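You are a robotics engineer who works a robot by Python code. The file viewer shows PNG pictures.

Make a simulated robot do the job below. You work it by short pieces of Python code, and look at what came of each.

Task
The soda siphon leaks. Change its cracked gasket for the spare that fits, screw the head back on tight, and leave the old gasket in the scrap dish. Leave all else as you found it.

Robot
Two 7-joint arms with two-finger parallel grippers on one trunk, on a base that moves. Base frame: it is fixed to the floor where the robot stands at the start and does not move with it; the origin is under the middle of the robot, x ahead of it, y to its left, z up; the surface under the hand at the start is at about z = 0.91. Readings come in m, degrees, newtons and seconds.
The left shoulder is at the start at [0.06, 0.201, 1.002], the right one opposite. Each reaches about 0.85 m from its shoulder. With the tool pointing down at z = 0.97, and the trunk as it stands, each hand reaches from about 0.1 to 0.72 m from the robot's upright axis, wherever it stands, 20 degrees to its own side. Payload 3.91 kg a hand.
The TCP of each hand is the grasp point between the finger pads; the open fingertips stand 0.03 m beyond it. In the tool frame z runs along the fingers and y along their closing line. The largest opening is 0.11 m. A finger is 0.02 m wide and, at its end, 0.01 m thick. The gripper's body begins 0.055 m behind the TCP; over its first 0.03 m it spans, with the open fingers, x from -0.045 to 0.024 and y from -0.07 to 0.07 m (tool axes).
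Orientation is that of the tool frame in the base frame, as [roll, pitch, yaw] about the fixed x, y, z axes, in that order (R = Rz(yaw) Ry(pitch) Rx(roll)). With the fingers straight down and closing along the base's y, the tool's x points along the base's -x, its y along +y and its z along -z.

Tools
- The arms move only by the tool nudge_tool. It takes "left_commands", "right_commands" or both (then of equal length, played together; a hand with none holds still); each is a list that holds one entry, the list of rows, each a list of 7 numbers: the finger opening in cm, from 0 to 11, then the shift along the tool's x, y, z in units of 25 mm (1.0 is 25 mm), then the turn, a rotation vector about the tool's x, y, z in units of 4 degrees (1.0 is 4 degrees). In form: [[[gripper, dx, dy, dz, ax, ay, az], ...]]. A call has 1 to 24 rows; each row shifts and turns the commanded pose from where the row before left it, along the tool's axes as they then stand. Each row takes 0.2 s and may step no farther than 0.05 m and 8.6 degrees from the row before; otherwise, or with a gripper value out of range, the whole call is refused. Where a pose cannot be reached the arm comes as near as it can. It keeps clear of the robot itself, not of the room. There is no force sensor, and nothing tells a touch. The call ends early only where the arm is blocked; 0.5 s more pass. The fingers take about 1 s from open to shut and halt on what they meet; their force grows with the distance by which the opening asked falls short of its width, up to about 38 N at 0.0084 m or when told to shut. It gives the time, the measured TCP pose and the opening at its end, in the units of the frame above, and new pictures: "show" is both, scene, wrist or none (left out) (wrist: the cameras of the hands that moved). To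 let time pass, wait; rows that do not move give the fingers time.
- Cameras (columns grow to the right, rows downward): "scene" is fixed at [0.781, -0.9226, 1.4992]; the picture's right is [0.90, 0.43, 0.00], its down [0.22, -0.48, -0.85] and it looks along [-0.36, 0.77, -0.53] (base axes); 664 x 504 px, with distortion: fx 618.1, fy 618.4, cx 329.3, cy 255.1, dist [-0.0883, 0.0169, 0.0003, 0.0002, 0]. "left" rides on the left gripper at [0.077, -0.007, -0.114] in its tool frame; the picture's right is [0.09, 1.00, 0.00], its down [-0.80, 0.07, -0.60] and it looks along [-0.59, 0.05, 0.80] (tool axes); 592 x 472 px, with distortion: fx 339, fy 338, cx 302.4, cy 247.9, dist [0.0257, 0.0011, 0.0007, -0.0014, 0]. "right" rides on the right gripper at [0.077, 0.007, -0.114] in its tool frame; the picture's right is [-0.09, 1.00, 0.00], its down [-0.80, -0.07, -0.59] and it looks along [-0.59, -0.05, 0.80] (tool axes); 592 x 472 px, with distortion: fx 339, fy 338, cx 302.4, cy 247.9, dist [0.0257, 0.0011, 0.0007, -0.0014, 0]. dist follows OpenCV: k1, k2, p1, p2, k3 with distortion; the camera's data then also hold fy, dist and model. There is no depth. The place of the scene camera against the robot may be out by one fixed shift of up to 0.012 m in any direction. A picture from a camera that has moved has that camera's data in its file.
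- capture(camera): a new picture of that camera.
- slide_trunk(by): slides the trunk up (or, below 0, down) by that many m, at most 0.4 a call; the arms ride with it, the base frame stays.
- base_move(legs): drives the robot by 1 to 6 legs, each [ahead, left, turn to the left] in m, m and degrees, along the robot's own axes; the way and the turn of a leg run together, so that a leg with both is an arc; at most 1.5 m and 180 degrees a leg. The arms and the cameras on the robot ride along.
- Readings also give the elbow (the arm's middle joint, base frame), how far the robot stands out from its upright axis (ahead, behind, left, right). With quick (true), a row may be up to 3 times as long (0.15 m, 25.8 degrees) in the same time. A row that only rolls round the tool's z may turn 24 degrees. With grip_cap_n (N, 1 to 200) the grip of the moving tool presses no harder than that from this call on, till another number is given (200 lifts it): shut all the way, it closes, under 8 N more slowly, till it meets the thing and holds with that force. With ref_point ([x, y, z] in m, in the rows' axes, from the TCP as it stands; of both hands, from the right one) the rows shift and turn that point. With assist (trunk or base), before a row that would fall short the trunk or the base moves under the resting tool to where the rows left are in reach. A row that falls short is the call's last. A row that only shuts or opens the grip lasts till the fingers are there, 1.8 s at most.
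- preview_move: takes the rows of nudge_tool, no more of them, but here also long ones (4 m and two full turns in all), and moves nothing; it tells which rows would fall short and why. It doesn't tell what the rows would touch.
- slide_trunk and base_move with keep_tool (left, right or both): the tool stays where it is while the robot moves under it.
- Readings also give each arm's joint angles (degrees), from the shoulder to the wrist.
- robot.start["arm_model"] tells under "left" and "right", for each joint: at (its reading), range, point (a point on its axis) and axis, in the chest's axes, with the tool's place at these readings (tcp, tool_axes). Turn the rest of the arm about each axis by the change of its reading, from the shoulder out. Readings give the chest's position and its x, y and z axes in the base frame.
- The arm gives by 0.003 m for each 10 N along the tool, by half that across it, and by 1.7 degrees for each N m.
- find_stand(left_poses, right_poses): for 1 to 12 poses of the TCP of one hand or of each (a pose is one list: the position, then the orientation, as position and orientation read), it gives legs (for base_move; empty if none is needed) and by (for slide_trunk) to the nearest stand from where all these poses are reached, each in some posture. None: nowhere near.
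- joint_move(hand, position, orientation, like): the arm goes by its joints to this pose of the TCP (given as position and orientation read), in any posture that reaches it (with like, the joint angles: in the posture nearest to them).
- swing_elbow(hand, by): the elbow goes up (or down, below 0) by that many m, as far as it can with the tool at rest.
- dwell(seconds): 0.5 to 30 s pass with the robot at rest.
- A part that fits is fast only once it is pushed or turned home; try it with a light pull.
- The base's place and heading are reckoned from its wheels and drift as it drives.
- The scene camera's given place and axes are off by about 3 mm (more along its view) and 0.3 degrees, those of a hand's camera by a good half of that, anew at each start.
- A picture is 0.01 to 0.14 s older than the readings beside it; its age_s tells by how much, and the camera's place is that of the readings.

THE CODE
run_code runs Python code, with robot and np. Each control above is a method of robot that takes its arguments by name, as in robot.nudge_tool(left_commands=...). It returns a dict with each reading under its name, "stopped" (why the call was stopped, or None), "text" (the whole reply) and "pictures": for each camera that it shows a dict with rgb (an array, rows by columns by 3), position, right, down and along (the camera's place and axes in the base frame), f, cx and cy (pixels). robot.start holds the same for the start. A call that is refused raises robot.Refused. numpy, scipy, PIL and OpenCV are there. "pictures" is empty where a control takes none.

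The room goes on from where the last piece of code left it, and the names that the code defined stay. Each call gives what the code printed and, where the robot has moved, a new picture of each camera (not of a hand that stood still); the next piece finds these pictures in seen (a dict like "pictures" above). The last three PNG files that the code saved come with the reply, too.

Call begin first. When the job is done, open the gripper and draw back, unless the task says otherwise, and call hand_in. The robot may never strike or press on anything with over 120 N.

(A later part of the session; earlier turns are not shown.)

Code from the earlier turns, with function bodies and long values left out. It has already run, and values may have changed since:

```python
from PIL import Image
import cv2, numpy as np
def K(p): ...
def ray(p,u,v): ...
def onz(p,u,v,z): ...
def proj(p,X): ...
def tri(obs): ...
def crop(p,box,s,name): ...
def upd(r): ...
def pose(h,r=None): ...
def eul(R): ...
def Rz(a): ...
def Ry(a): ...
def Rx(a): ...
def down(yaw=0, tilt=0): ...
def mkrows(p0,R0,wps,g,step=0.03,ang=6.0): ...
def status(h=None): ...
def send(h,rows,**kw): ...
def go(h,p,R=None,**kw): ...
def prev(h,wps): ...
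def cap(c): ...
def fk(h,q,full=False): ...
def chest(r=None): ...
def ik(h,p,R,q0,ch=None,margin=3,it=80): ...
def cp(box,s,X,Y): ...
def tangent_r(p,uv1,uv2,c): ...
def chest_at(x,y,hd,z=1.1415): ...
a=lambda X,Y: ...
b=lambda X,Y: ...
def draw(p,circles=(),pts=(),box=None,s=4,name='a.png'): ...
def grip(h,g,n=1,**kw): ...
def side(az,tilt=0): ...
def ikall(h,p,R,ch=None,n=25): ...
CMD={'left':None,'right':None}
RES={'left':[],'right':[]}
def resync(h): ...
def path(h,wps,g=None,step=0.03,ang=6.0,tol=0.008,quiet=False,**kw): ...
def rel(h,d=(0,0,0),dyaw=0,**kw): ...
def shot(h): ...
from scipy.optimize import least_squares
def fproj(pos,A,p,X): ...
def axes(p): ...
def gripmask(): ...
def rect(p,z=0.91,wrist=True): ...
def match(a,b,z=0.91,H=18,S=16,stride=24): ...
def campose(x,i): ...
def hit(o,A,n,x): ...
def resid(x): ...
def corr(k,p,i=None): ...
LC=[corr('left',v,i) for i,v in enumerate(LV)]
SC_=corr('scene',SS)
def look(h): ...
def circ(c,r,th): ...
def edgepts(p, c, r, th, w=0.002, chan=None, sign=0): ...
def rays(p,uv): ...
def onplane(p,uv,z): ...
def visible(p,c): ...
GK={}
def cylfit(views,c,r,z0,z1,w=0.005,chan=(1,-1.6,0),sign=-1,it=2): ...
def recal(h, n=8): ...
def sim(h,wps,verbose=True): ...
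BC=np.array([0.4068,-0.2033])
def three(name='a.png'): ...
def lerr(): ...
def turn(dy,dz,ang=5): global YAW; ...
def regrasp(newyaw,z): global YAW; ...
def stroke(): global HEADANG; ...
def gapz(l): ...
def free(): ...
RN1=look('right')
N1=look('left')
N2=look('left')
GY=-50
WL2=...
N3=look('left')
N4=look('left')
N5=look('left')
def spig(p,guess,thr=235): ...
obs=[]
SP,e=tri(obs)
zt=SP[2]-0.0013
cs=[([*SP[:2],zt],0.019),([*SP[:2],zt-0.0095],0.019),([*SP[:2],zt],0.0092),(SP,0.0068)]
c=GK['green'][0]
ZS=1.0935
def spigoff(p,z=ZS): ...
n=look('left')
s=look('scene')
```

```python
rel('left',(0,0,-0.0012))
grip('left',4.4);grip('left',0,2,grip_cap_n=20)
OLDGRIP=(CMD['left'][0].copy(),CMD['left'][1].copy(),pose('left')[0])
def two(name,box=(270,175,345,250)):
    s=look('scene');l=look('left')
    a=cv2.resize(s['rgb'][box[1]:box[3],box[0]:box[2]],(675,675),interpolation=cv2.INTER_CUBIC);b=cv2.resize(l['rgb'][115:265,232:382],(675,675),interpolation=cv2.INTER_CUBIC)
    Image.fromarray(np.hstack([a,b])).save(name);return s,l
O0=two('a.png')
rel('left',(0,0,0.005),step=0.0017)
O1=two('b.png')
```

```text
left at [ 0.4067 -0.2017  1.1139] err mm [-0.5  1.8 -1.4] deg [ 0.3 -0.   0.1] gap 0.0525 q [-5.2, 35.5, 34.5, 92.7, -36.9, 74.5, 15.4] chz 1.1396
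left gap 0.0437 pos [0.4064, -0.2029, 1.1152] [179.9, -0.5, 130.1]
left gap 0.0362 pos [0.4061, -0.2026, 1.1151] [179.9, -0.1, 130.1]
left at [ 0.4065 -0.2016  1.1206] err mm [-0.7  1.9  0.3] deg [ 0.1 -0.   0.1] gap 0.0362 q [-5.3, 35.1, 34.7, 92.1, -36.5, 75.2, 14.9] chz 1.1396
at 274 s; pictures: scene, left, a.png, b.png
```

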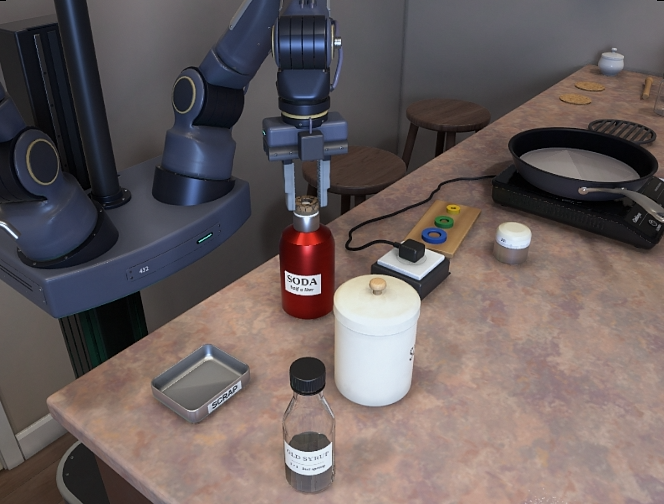

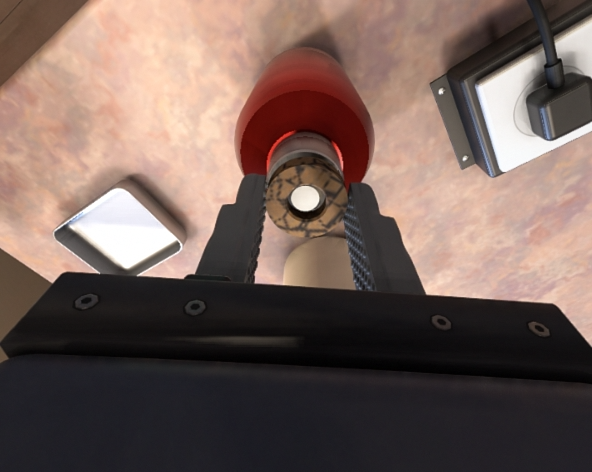

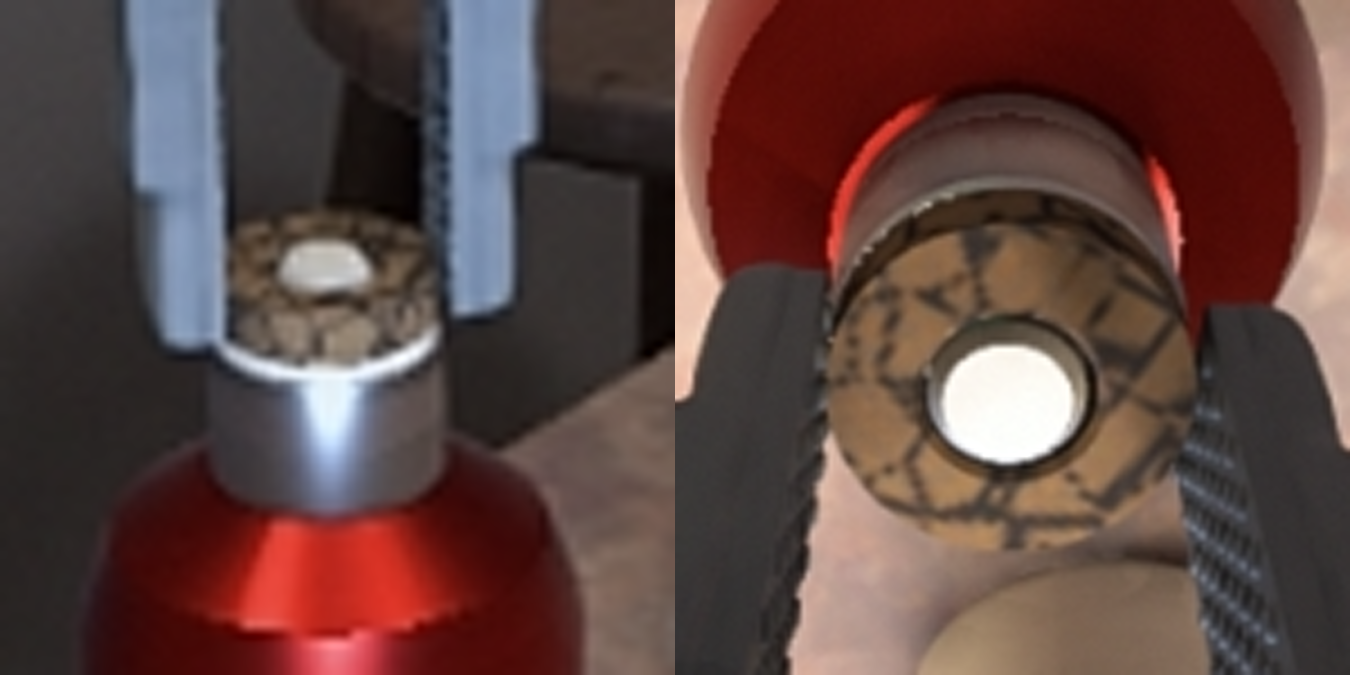

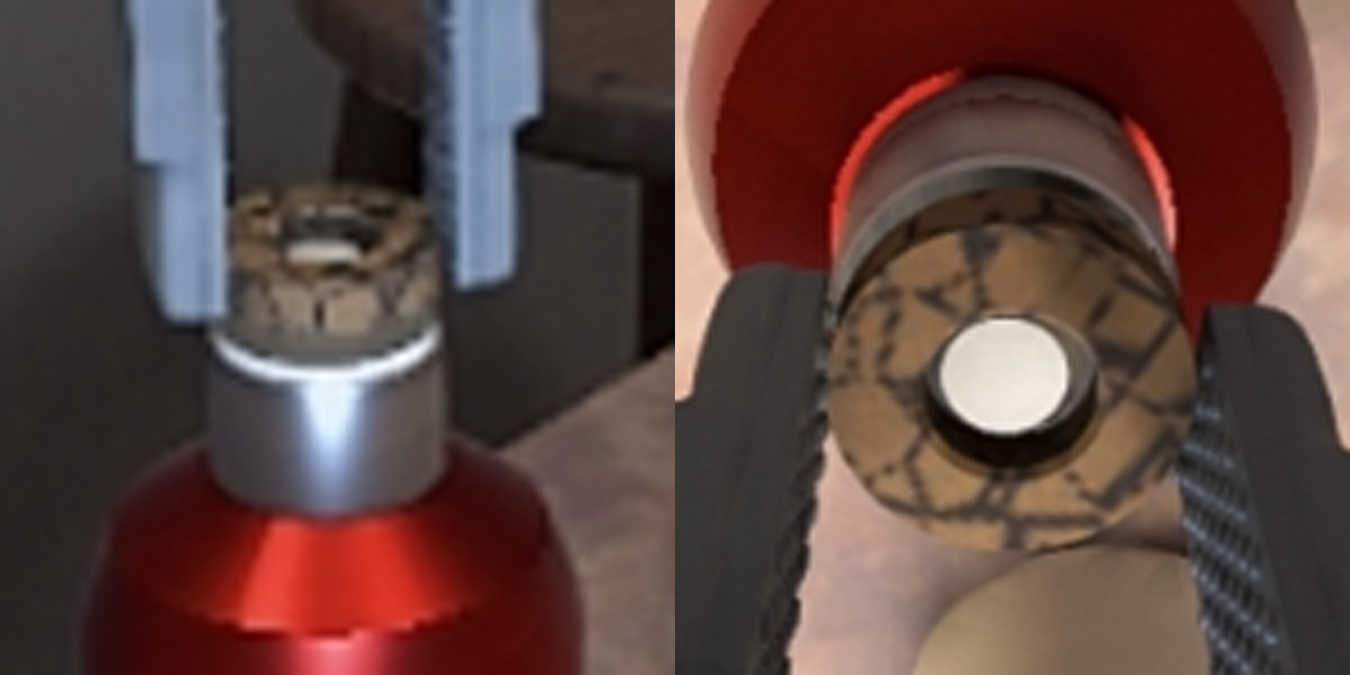

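```python
rel('left',(0,0,0.007),step=0.002);O2=two('a.png')
rel('left',(0,0,0.008),step=0.003);O3=two('b.png')
rel('left',(0,0,0.04),step=0.012);O4=two('c.png')
print('dish',[onz(RN1,u,v,0.935) for u,v in ((368,95),(473,48))],[onz(SC_,u,v,0.935) for u,v in ((151,381),(207,344),(250,367),(193,411))])
```

```text
left at [ 0.4064 -0.2022  1.1275] err mm [-0.8  1.3  0.2] deg [ 0.1 -0.   0.1] gap 0.0362 q [-5.5, 34.5, 34.9, 91.5, -36.0, 76.3, 14.6] chz 1.1396
left at [ 0.4054 -0.2038  1.1353] err mm [-1.8 -0.3  0. ] deg [ 0.1 -0.1  0.1] gap 0.0362 q [-5.9, 34.1, 35.1, 90.6, -35.5, 77.4, 14.4] chz 1.1396
left at [ 0.4079 -0.202   1.1757] err mm [0.7 1.5 0.4] deg [ 0.3 -0.   0.1] gap 0.0362 q [-7.3, 32.3, 35.8, 85.4, -33.5, 83.7, 12.4] chz 1.1396
dish [array([ 0.3346, -0.38  ,  0.935 ]), array([ 0.3135, -0.4808,  0.935 ])] [array([ 0.311, -0.474,  0.935]), array([ 0.3346, -0.3776,  0.935 ]), array([ 0.4157, -0.3927,  0.935 ]), array([ 0.3938, -0.4942,  0.935 ])]
at 277 s; pictures: scene, left, a.png, b.png, c.png
```

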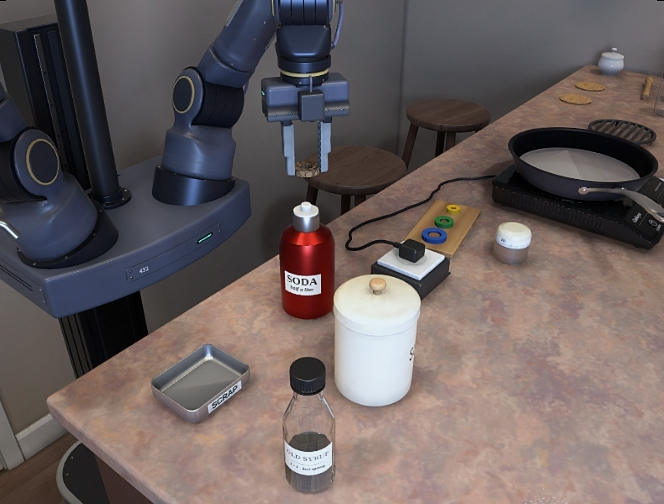

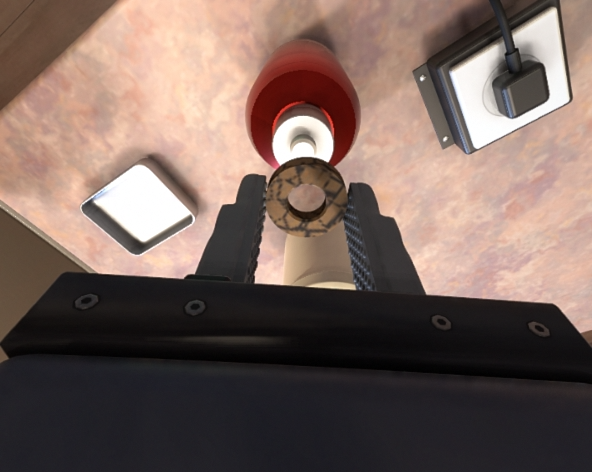

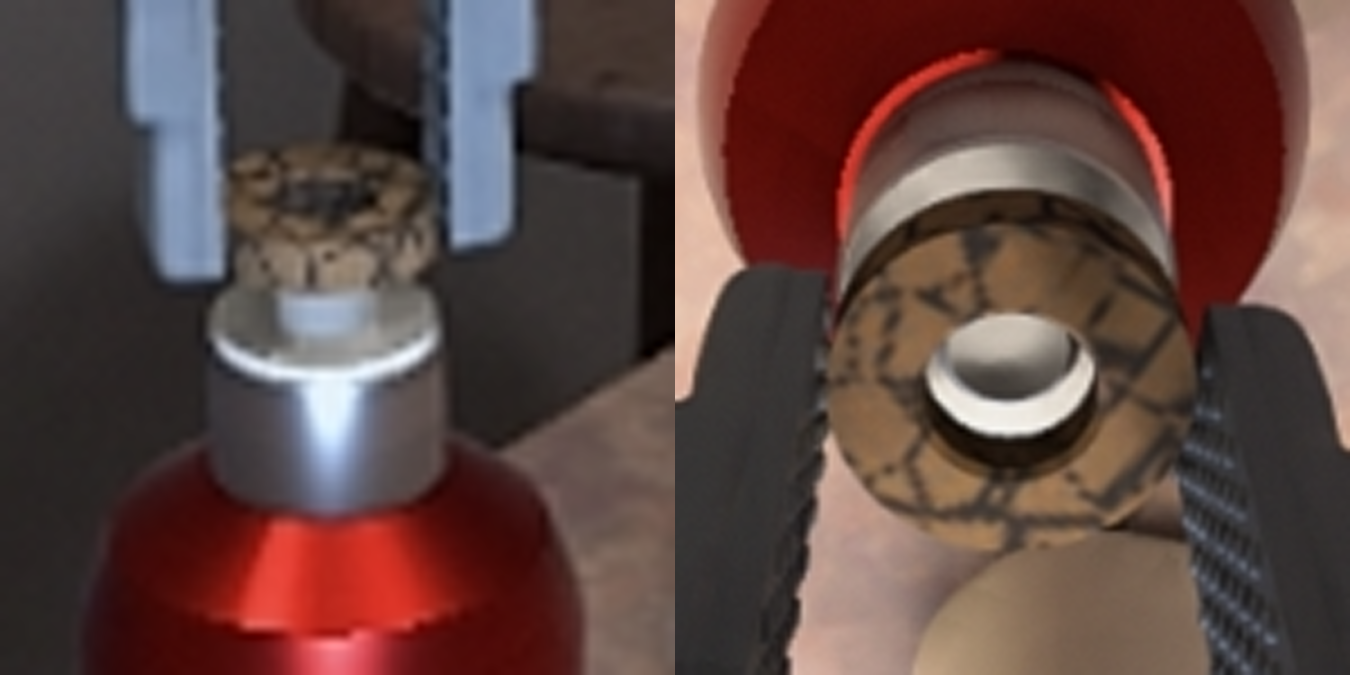

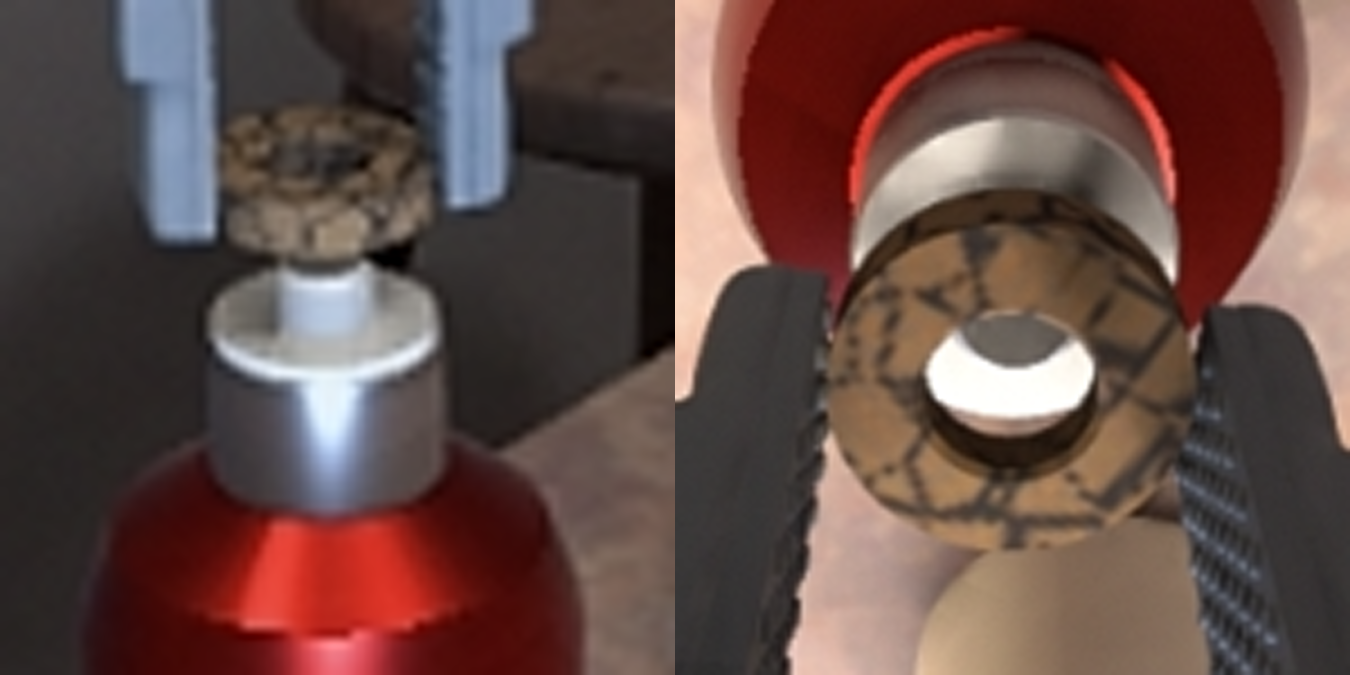

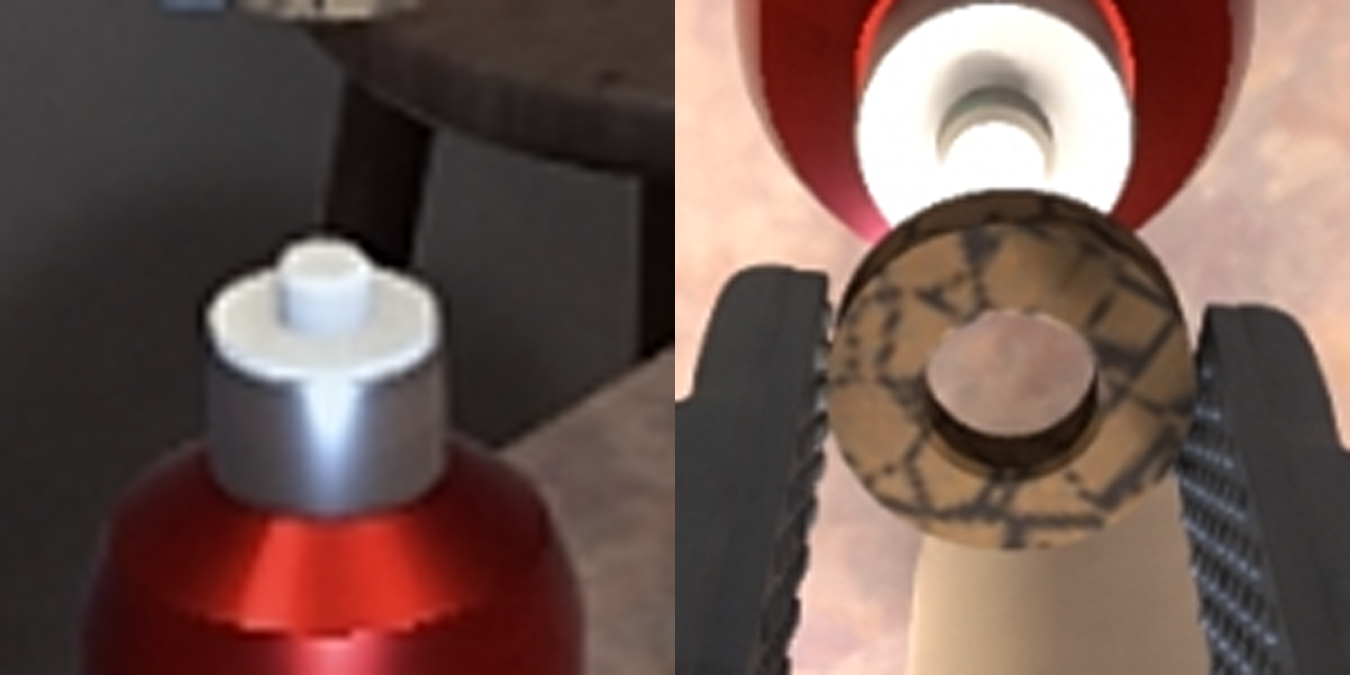

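```python
DC=np.array([0.3638,-0.4346])
WD=[([0.385,-0.33,1.17],down(-30)),([*DC,1.10],down(-13)),([*DC,1.0],down(-13))]
sim('left',WD+[([*DC,0.948],down(-13))])
path('left',WD,step=0.025)
d=look('left');draw(d,[([*DC,0.914],0.019)],[],(150,50,450,280),4,'a.png')
```

```text
[ 0.385 -0.33   1.17 ] [-26.  48.  30.  68. -35.  87.  41.] 0.0002 elbow [ 0.2842 -0.0352  1.3911]
[ 0.364 -0.435  1.1  ] [-37.  65.  25.  53. -35.  84.  61.] 0.0002 elbow [ 0.2808 -0.1357  1.3388]
[ 0.364 -0.435  1.   ] [-34.  71.  23.  61. -38.  71.  64.] 0.0001 elbow [ 0.2985 -0.1469  1.3065]
[ 0.364 -0.435  0.948] [-33.  75.  21.  62. -39.  65.  65.] 0.0 elbow [ 0.3058 -0.157   1.2831]
left at [ 0.3652 -0.4336  0.9978] err mm [ 1.4  1.  -2.2] deg [ 0.2 -0.1 -0.1] gap 0.0362 q [-33.6, 70.4, 23.7, 61.8, -39.0, 70.8, 64.9] chz 1.1395
at 281 s; pictures: scene, left, a.png
```

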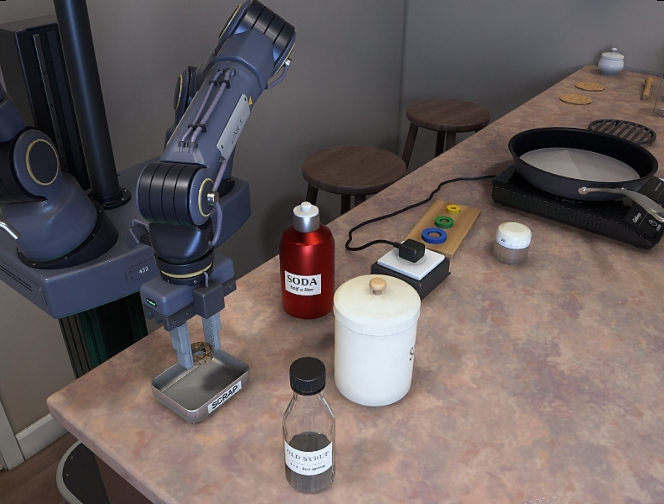

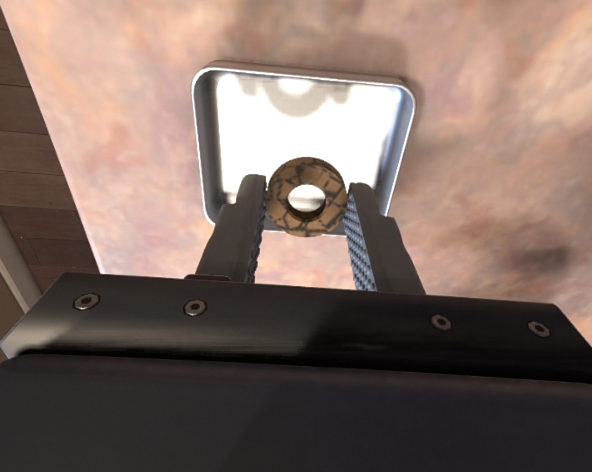

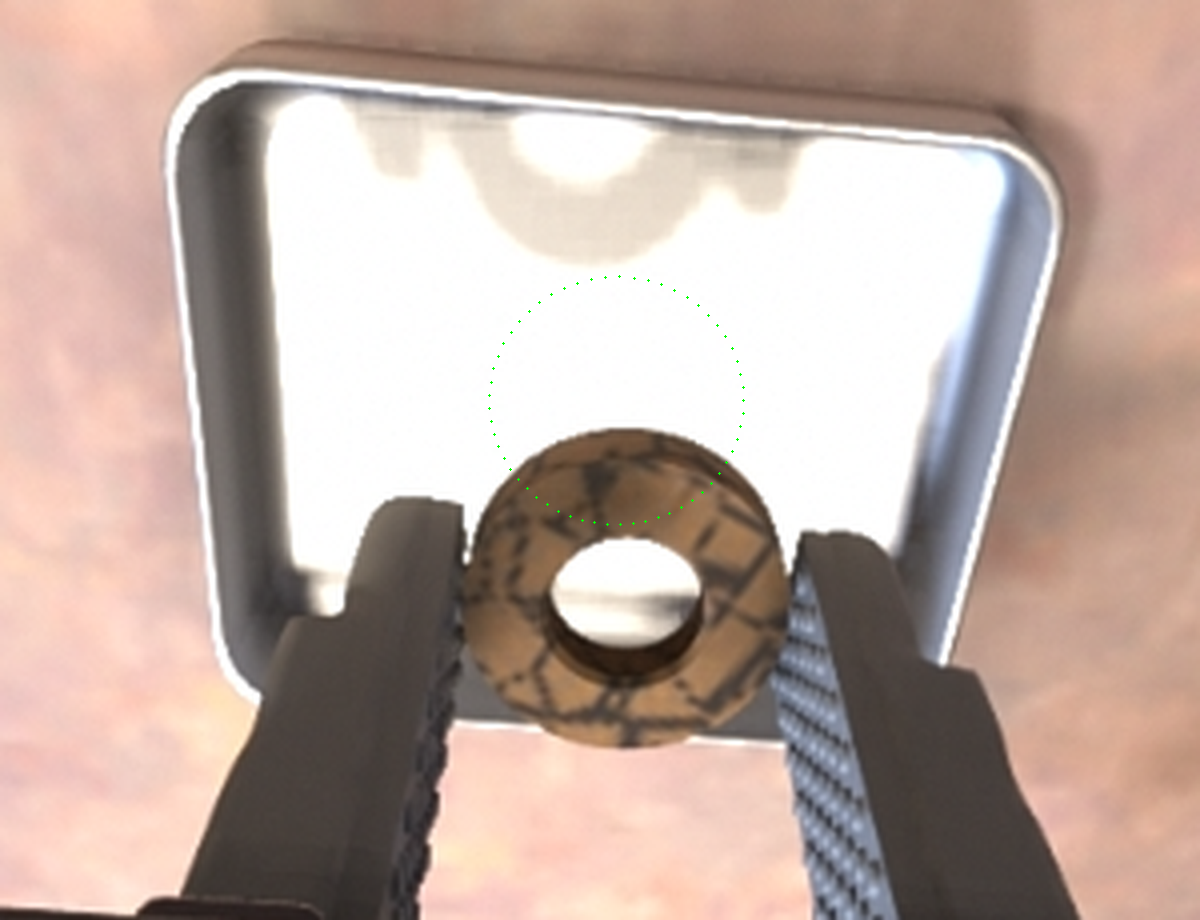

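```python
go('left',[*DC,0.962],down(-13),step=0.012)
go('left',[*DC,0.950],down(-13),step=0.004)
d1=look('left')
grip('left',4.8,2)
d2=look('left')
go('left',[*DC,1.02],down(-13),step=0.02)
Image.fromarray(np.hstack([d1['rgb'][50:300,150:460],d2['rgb'][50:300,150:460]])).resize((1240,500),Image.LANCZOS).save('a.png')
```

```text
left at [ 0.3637 -0.4345  0.9588] err mm [-0.1  0.1 -3.2] deg [ 0.2 -0.1 -0.1] gap 0.0362 q [-33.2, 73.5, 22.0, 63.2, -39.9, 66.2, 65.8] chz 1.1395
left at [ 0.3641 -0.4327  0.9474] err mm [ 0.3  1.9 -2.6] deg [ 0.2 -0.1 -0.1] gap 0.0362 q [-33.0, 74.5, 21.5, 63.4, -40.2, 64.9, 65.8] chz 1.1395
left gap 0.0485 pos [0.3644, -0.433, 0.9476] [179.7, 0.0, 166.9]
left at [ 0.3653 -0.4332  1.0178] err mm [ 1.5  1.4 -2.2] deg [ 0.2 -0.  -0.1] gap 0.0485 q [-34.7, 68.6, 22.9, 61.2, -37.0, 72.6, 63.9] chz 1.1395
at 285 s; pictures: scene, left, a.png
```

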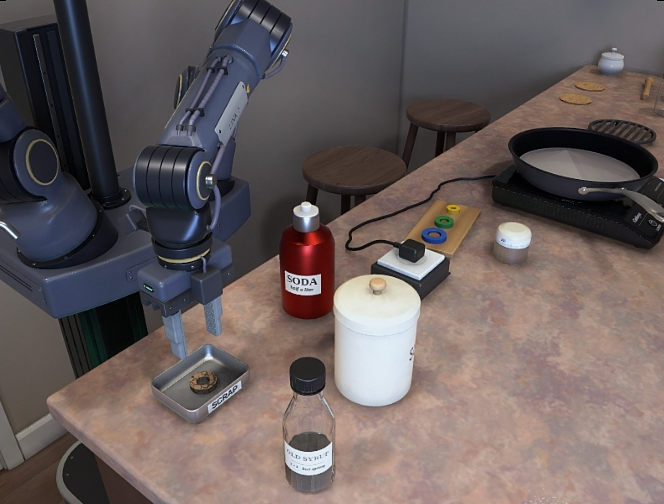

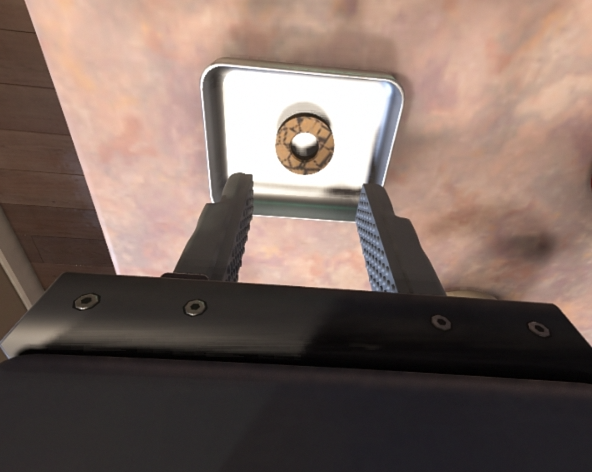

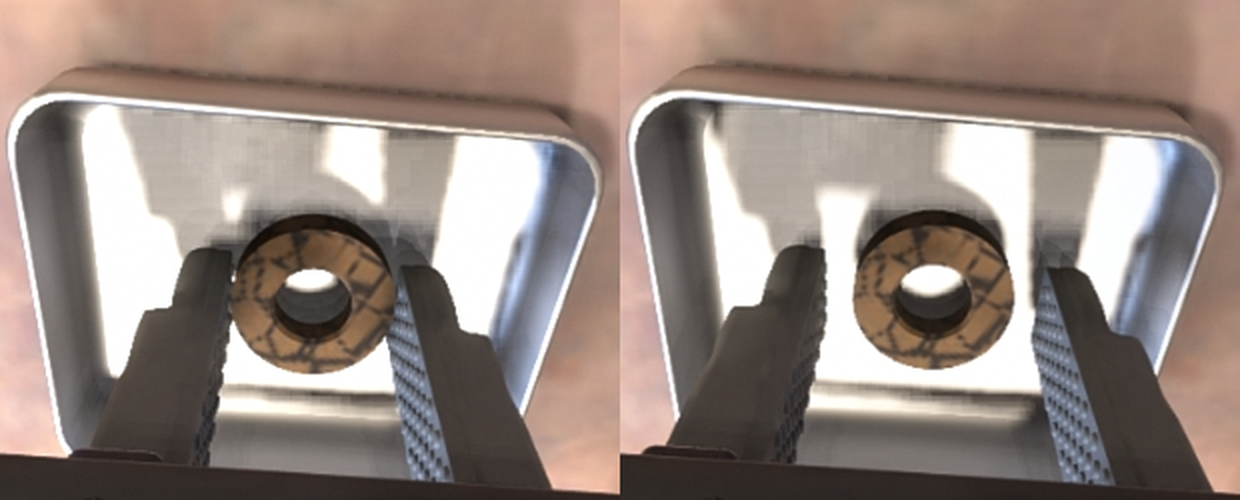

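```python
GC=GK['green'][0]
WG=[([0.365,-0.42,1.16],down(-13)),([0.40,-0.25,1.19],down(-35)),([0.50,0.08,1.15],down(-85)),([GC[0],GC[1],1.02],down(-92))]
sim('left',WG)
path('left',WG,step=0.03,g=5.4)
def ringfit(p,c,ro=0.0188,w=0.002,free_z=False,full=True,chan=(-1,1,0)):
    c=np.array(c,float)
    for it in range(3):
        a0=np.arctan2(*(c[:2]-p['position'][:2])[::-1])
        u=np.vstack([edgepts(p,c,ro,a0+np.radians(np.arange(-70,71,5)),w,chan=chan,sign=-1),edgepts(p,c,ro,a0+np.pi+np.radians(np.arange(-50,51,5)),w*0.6,chan=(0,1,0),sign=-1)])
        s=least_squares(lambda x:(np.linalg.norm(onplane(p,u,c[2])[:,:2]-x[:2],axis=1)-x[2])*1000,[c[0],c[1],ro],loss='cauchy',f_scale=0.2,x_scale=1e-3)
        c[:2]=s.x[:2];ro=s.x[2]
    return c,ro,np.median(np.abs(s.fun))
g=look('left');c,ro,e=ringfit(g,GC);print(c,ro,e,c-g['tp'])
draw(g,[(c,ro)],[],(230,80,390,240),6,'a.png')
```

```text
[ 0.365 -0.42   1.16 ] [-38.  60.  26.  51. -33.  91.  60.] 0.0002 elbow [ 0.2723 -0.1222  1.3608]
[ 0.4  -0.25  1.19] [-16.  37.  32.  78. -32.  86.  30.] 0.0 elbow [0.2696 0.0328 1.4141]
[0.5  0.08 1.15] [ 33.  21.  35.  85. -33.  79. -66.] 0.0 elbow [0.2105 0.1811 1.4125]
[0.535 0.135 1.02 ] [ 40.  35.  30.  85. -41.  65. -76.] 0.0002 elbow [0.2627 0.2111 1.358 ]
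left at [0.5351 0.1373 1.0217] err mm [0.6 2.5 1.7] deg [0.1 0.2 0.4] gap 0.0543 q [40.8, 34.9, 31.4, 84.6, -41.4, 65.4, -75.7] chz 1.1394
[0.5353 0.1341 0.9305] 0.018685801091686594 0.02116318539820486 [ 0.0002 -0.0032 -0.0912]
at 292 s; pictures: scene, left, a.png
```

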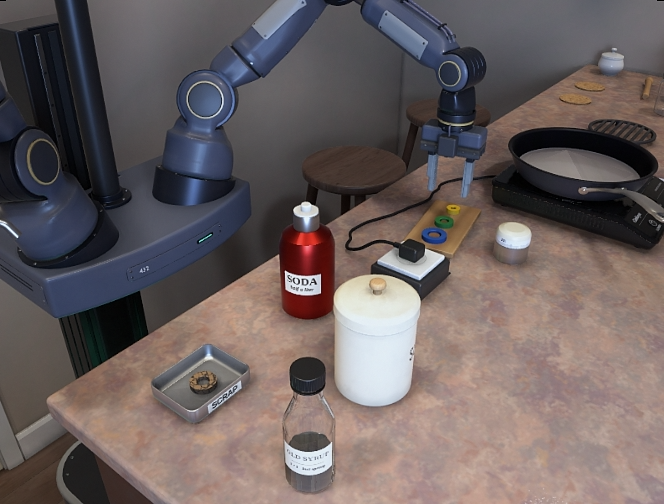

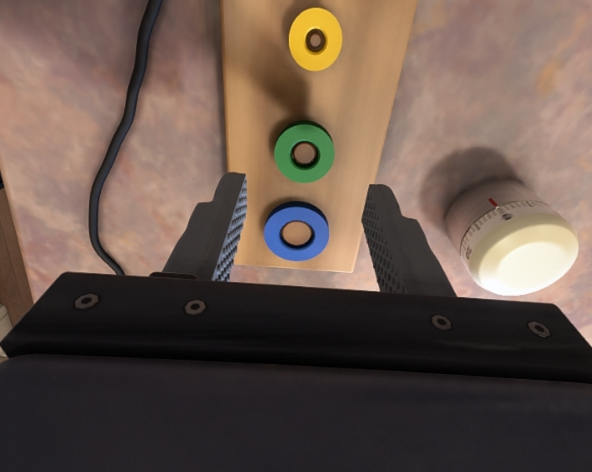

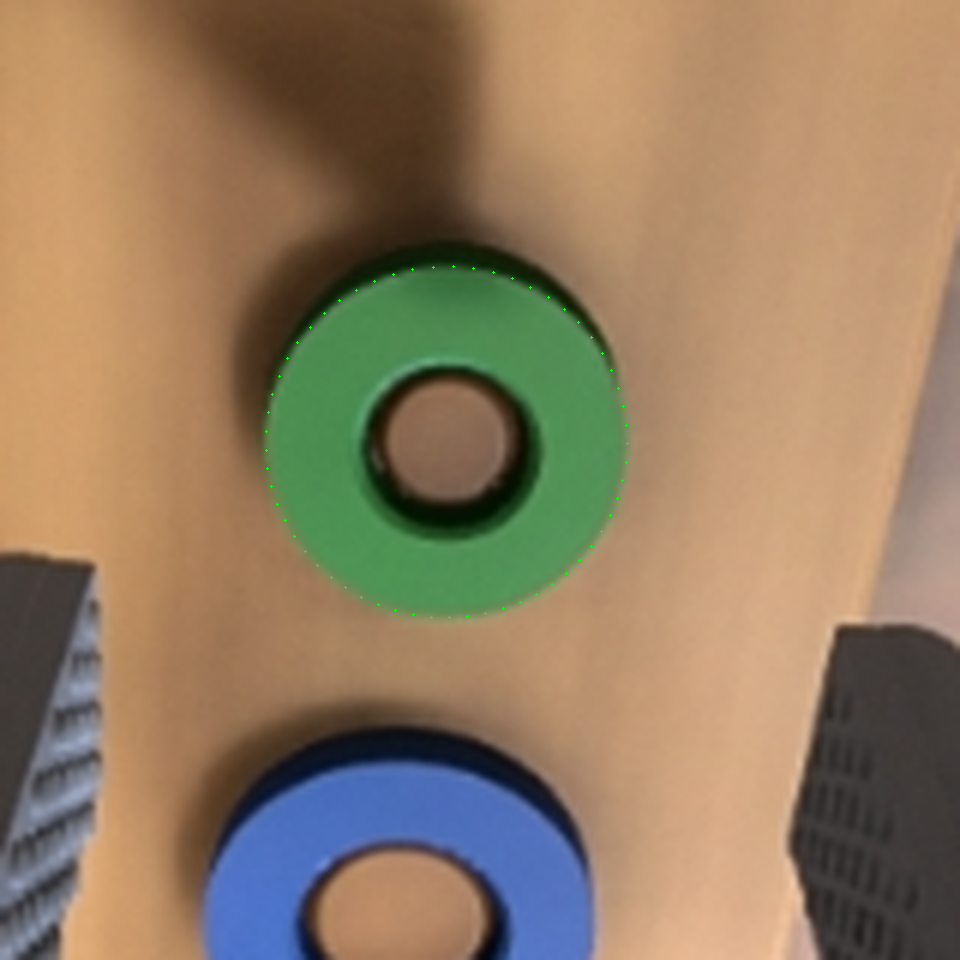

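```python
rel('left',(0.0002,-0.003,-0.045),step=0.015)
g=look('left');c,ro,e=ringfit(g,c);print(c,ro,e,c-g['tp'])
o=c-g['tp']
rel('left',(o[0],o[1],-0.0195),step=0.005)
g=look('left');c,ro,e=ringfit(g,c);print(c,ro,e,c-g['tp'])
Image.fromarray(np.hstack([cv2.resize(v['rgb'][115:265,232:382],(675,675),interpolation=cv2.INTER_CUBIC) for v in (O0[1],g)])).save('a.png')
s=look('scene');crop(s,(405,175,485,250),12,'b.png')
```

```text
left at [0.5353 0.1347 0.9757] err mm [0.6 2.9 0.7] deg [0.1 0.2 0.4] gap 0.0543 q [40.7, 39.1, 28.9, 86.5, -44.1, 59.6, -73.5] chz 1.1394
[0.5344 0.1341 0.9305] 0.018770291601479153 0.008438649242548113 [-0.0009 -0.0006 -0.0452]
left at [0.5358 0.1349 0.9574] err mm [1.9 3.8 1.9] deg [0.1 0.1 0.4] gap 0.0543 q [40.7, 40.7, 27.9, 86.9, -45.2, 57.6, -72.9] chz 1.1394
[0.5341 0.1359 0.9305] 0.018794337871696657 0.011958522696829677 [-0.0017  0.001  -0.0269]
at 295 s; pictures: scene, left, a.png, b.png
```

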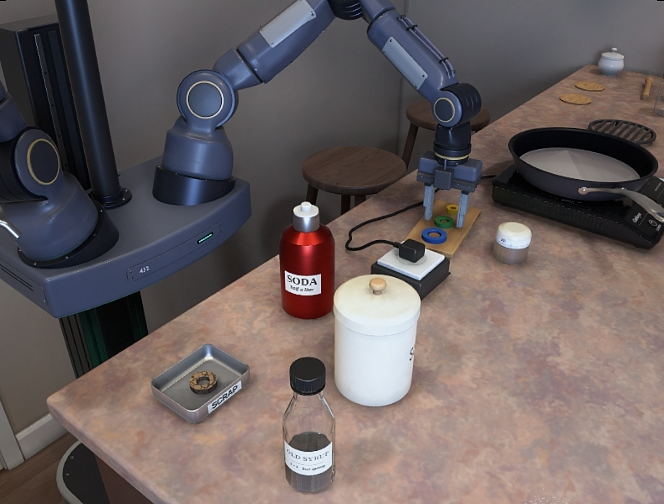

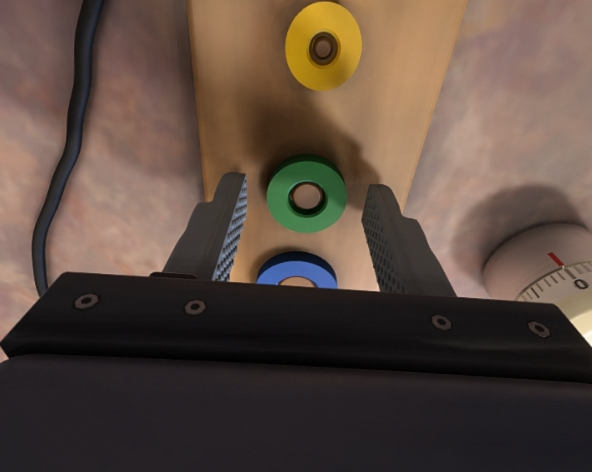

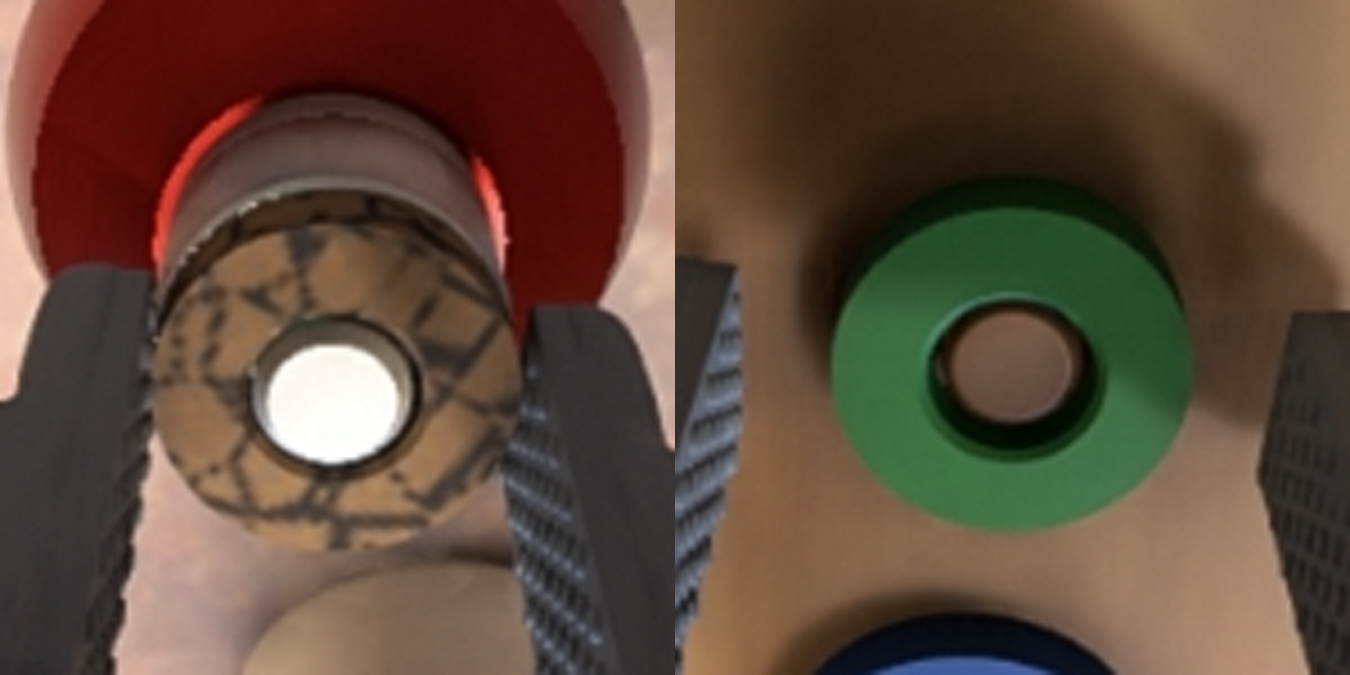

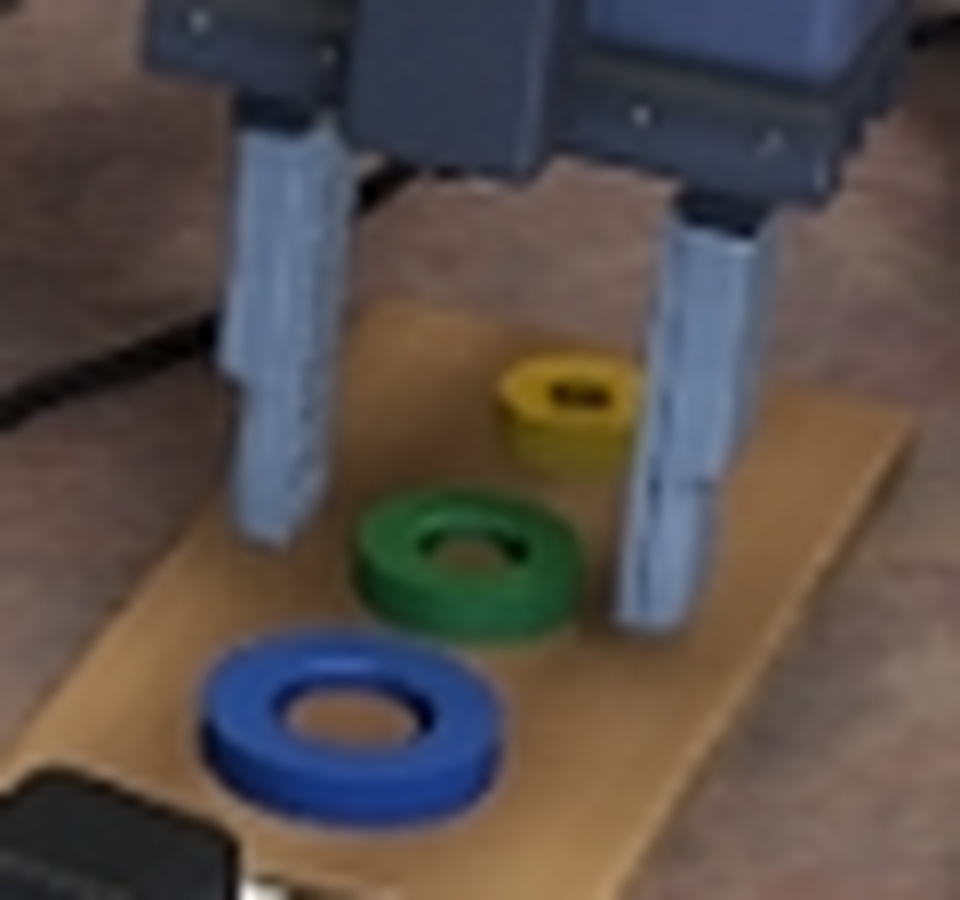

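```python
rel('left',(0,0,-0.003),step=0.002)
grip('left',4.4);grip('left',0,2,grip_cap_n=20)
g0=look('left')
rel('left',(0,0,0.015),step=0.003)
rel('left',(0,0,0.04),step=0.012)
g1=look('left')
Image.fromarray(np.hstack([cv2.resize(v['rgb'][135:255,247:367],(480,480),interpolation=cv2.INTER_CUBIC) for v in (O4[1],g0,g1)])).save('a.png')
```

```text
left at [0.5348 0.1325 0.9541] err mm [0.9 1.4 1.6] deg [0.1 0.2 0.4] gap 0.0543 q [40.4, 41.1, 27.7, 87.0, -45.5, 57.2, -72.5] chz 1.1394
left gap 0.0445 pos [0.5348, 0.1328, 0.9526] [179.8, -0.5, 88.2]
left gap 0.0364 pos [0.5353, 0.1324, 0.9546] [179.9, -0.5, 88.2]
left at [0.534  0.131  0.9695] err mm [ 0.1 -0.1  2. ] deg [ 0.5 -0.1  0.2] gap 0.0364 q [41.2, 39.7, 29.6, 87.3, -45.7, 58.8, -72.2] chz 1.1401
left at [0.5337 0.1327 1.0085] err mm [-0.2  1.6  1. ] deg [ 0.5 -0.1  0.2] gap 0.0364 q [40.6, 35.9, 31.1, 86.0, -42.7, 63.5, -74.1] chz 1.1401
at 300 s; pictures: scene, left, a.png
```

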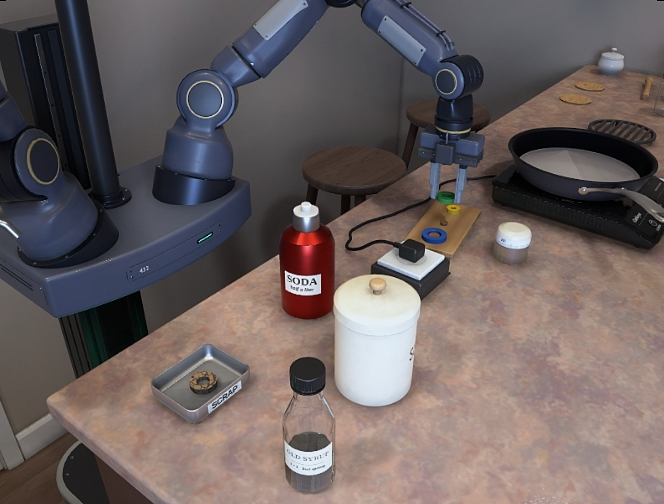

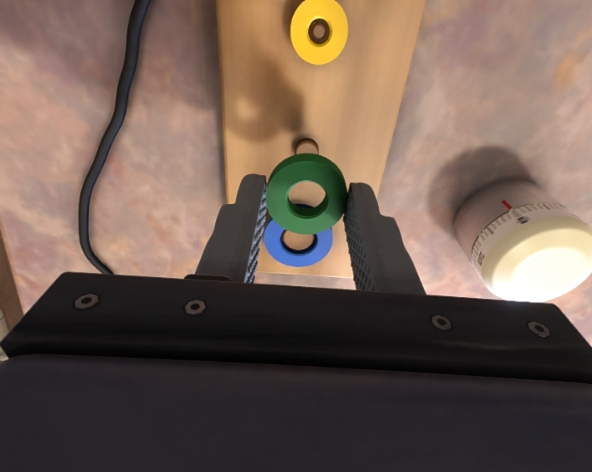

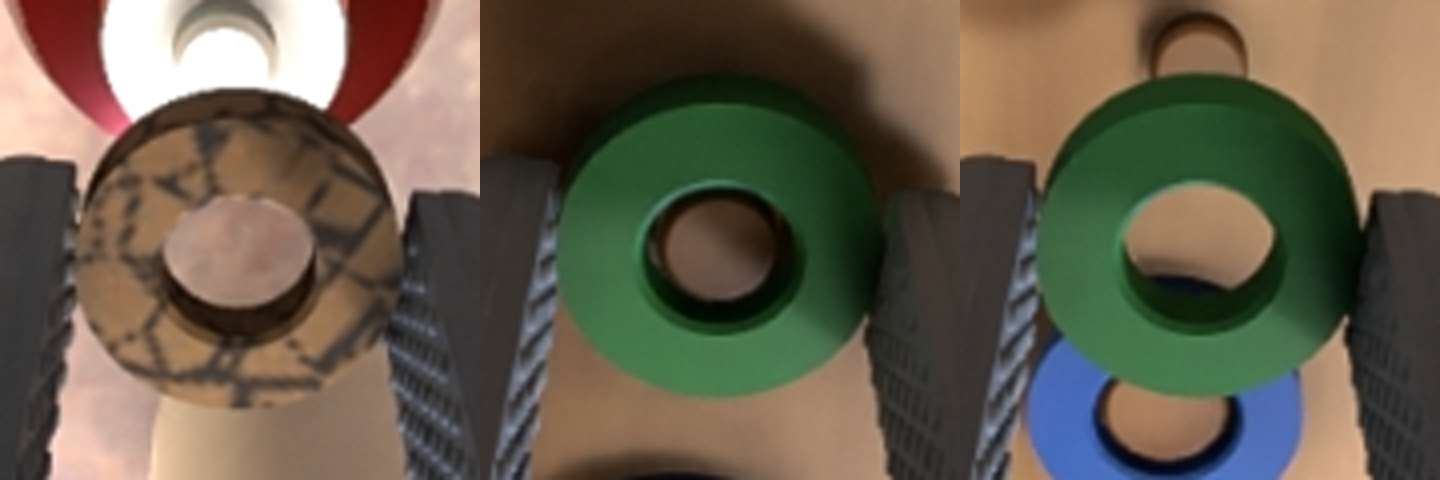

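```python
P0=OLDGRIP[0].copy();print(P0)
path('left',[([0.51,0.08,1.15],down(-85)),([0.42,-0.17,1.18],down(GY)),(P0+[0,0,0.045],down(GY))],step=0.025)
tx=down(GY)[:,0];ty=down(GY)[:,1]
go('left',P0+[0,0,0.0215]-0.0008*tx,down(GY),step=0.006)
Q1=two('a.png')
def cmp(name,views,box=(247,125,367,245),s=4):
    Image.fromarray(np.hstack([cv2.resize(v['rgb'][box[1]:box[3],box[0]:box[2]],None,fx=s,fy=s,interpolation=cv2.INTER_CUBIC) for v in views])).save(name)
cmp('b.png',[O3[1],Q1[1]],s=6)
cmp('c.png',[O2[0],O3[0],Q1[0]],(285,180,330,230),11)
```

```text
[ 0.4072 -0.2035  1.1153]
left at [ 0.4076 -0.2036  1.1597] err mm [ 0.4 -0.1 -0.6] deg [-0.  -0.1 -0.3] gap 0.0364 q [-6.6, 33.2, 35.9, 87.3, -34.5, 81.2, 13.0] chz 1.1405
left at [ 0.4089 -0.2033  1.1369] err mm [1.2 0.8 0.1] deg [ 0.1 -0.2 -0.3] gap 0.0364 q [-5.9, 34.1, 34.9, 90.3, -35.5, 77.4, 13.7] chz 1.1405
at 306 s; pictures: scene, left, a.png, b.png, c.png
```

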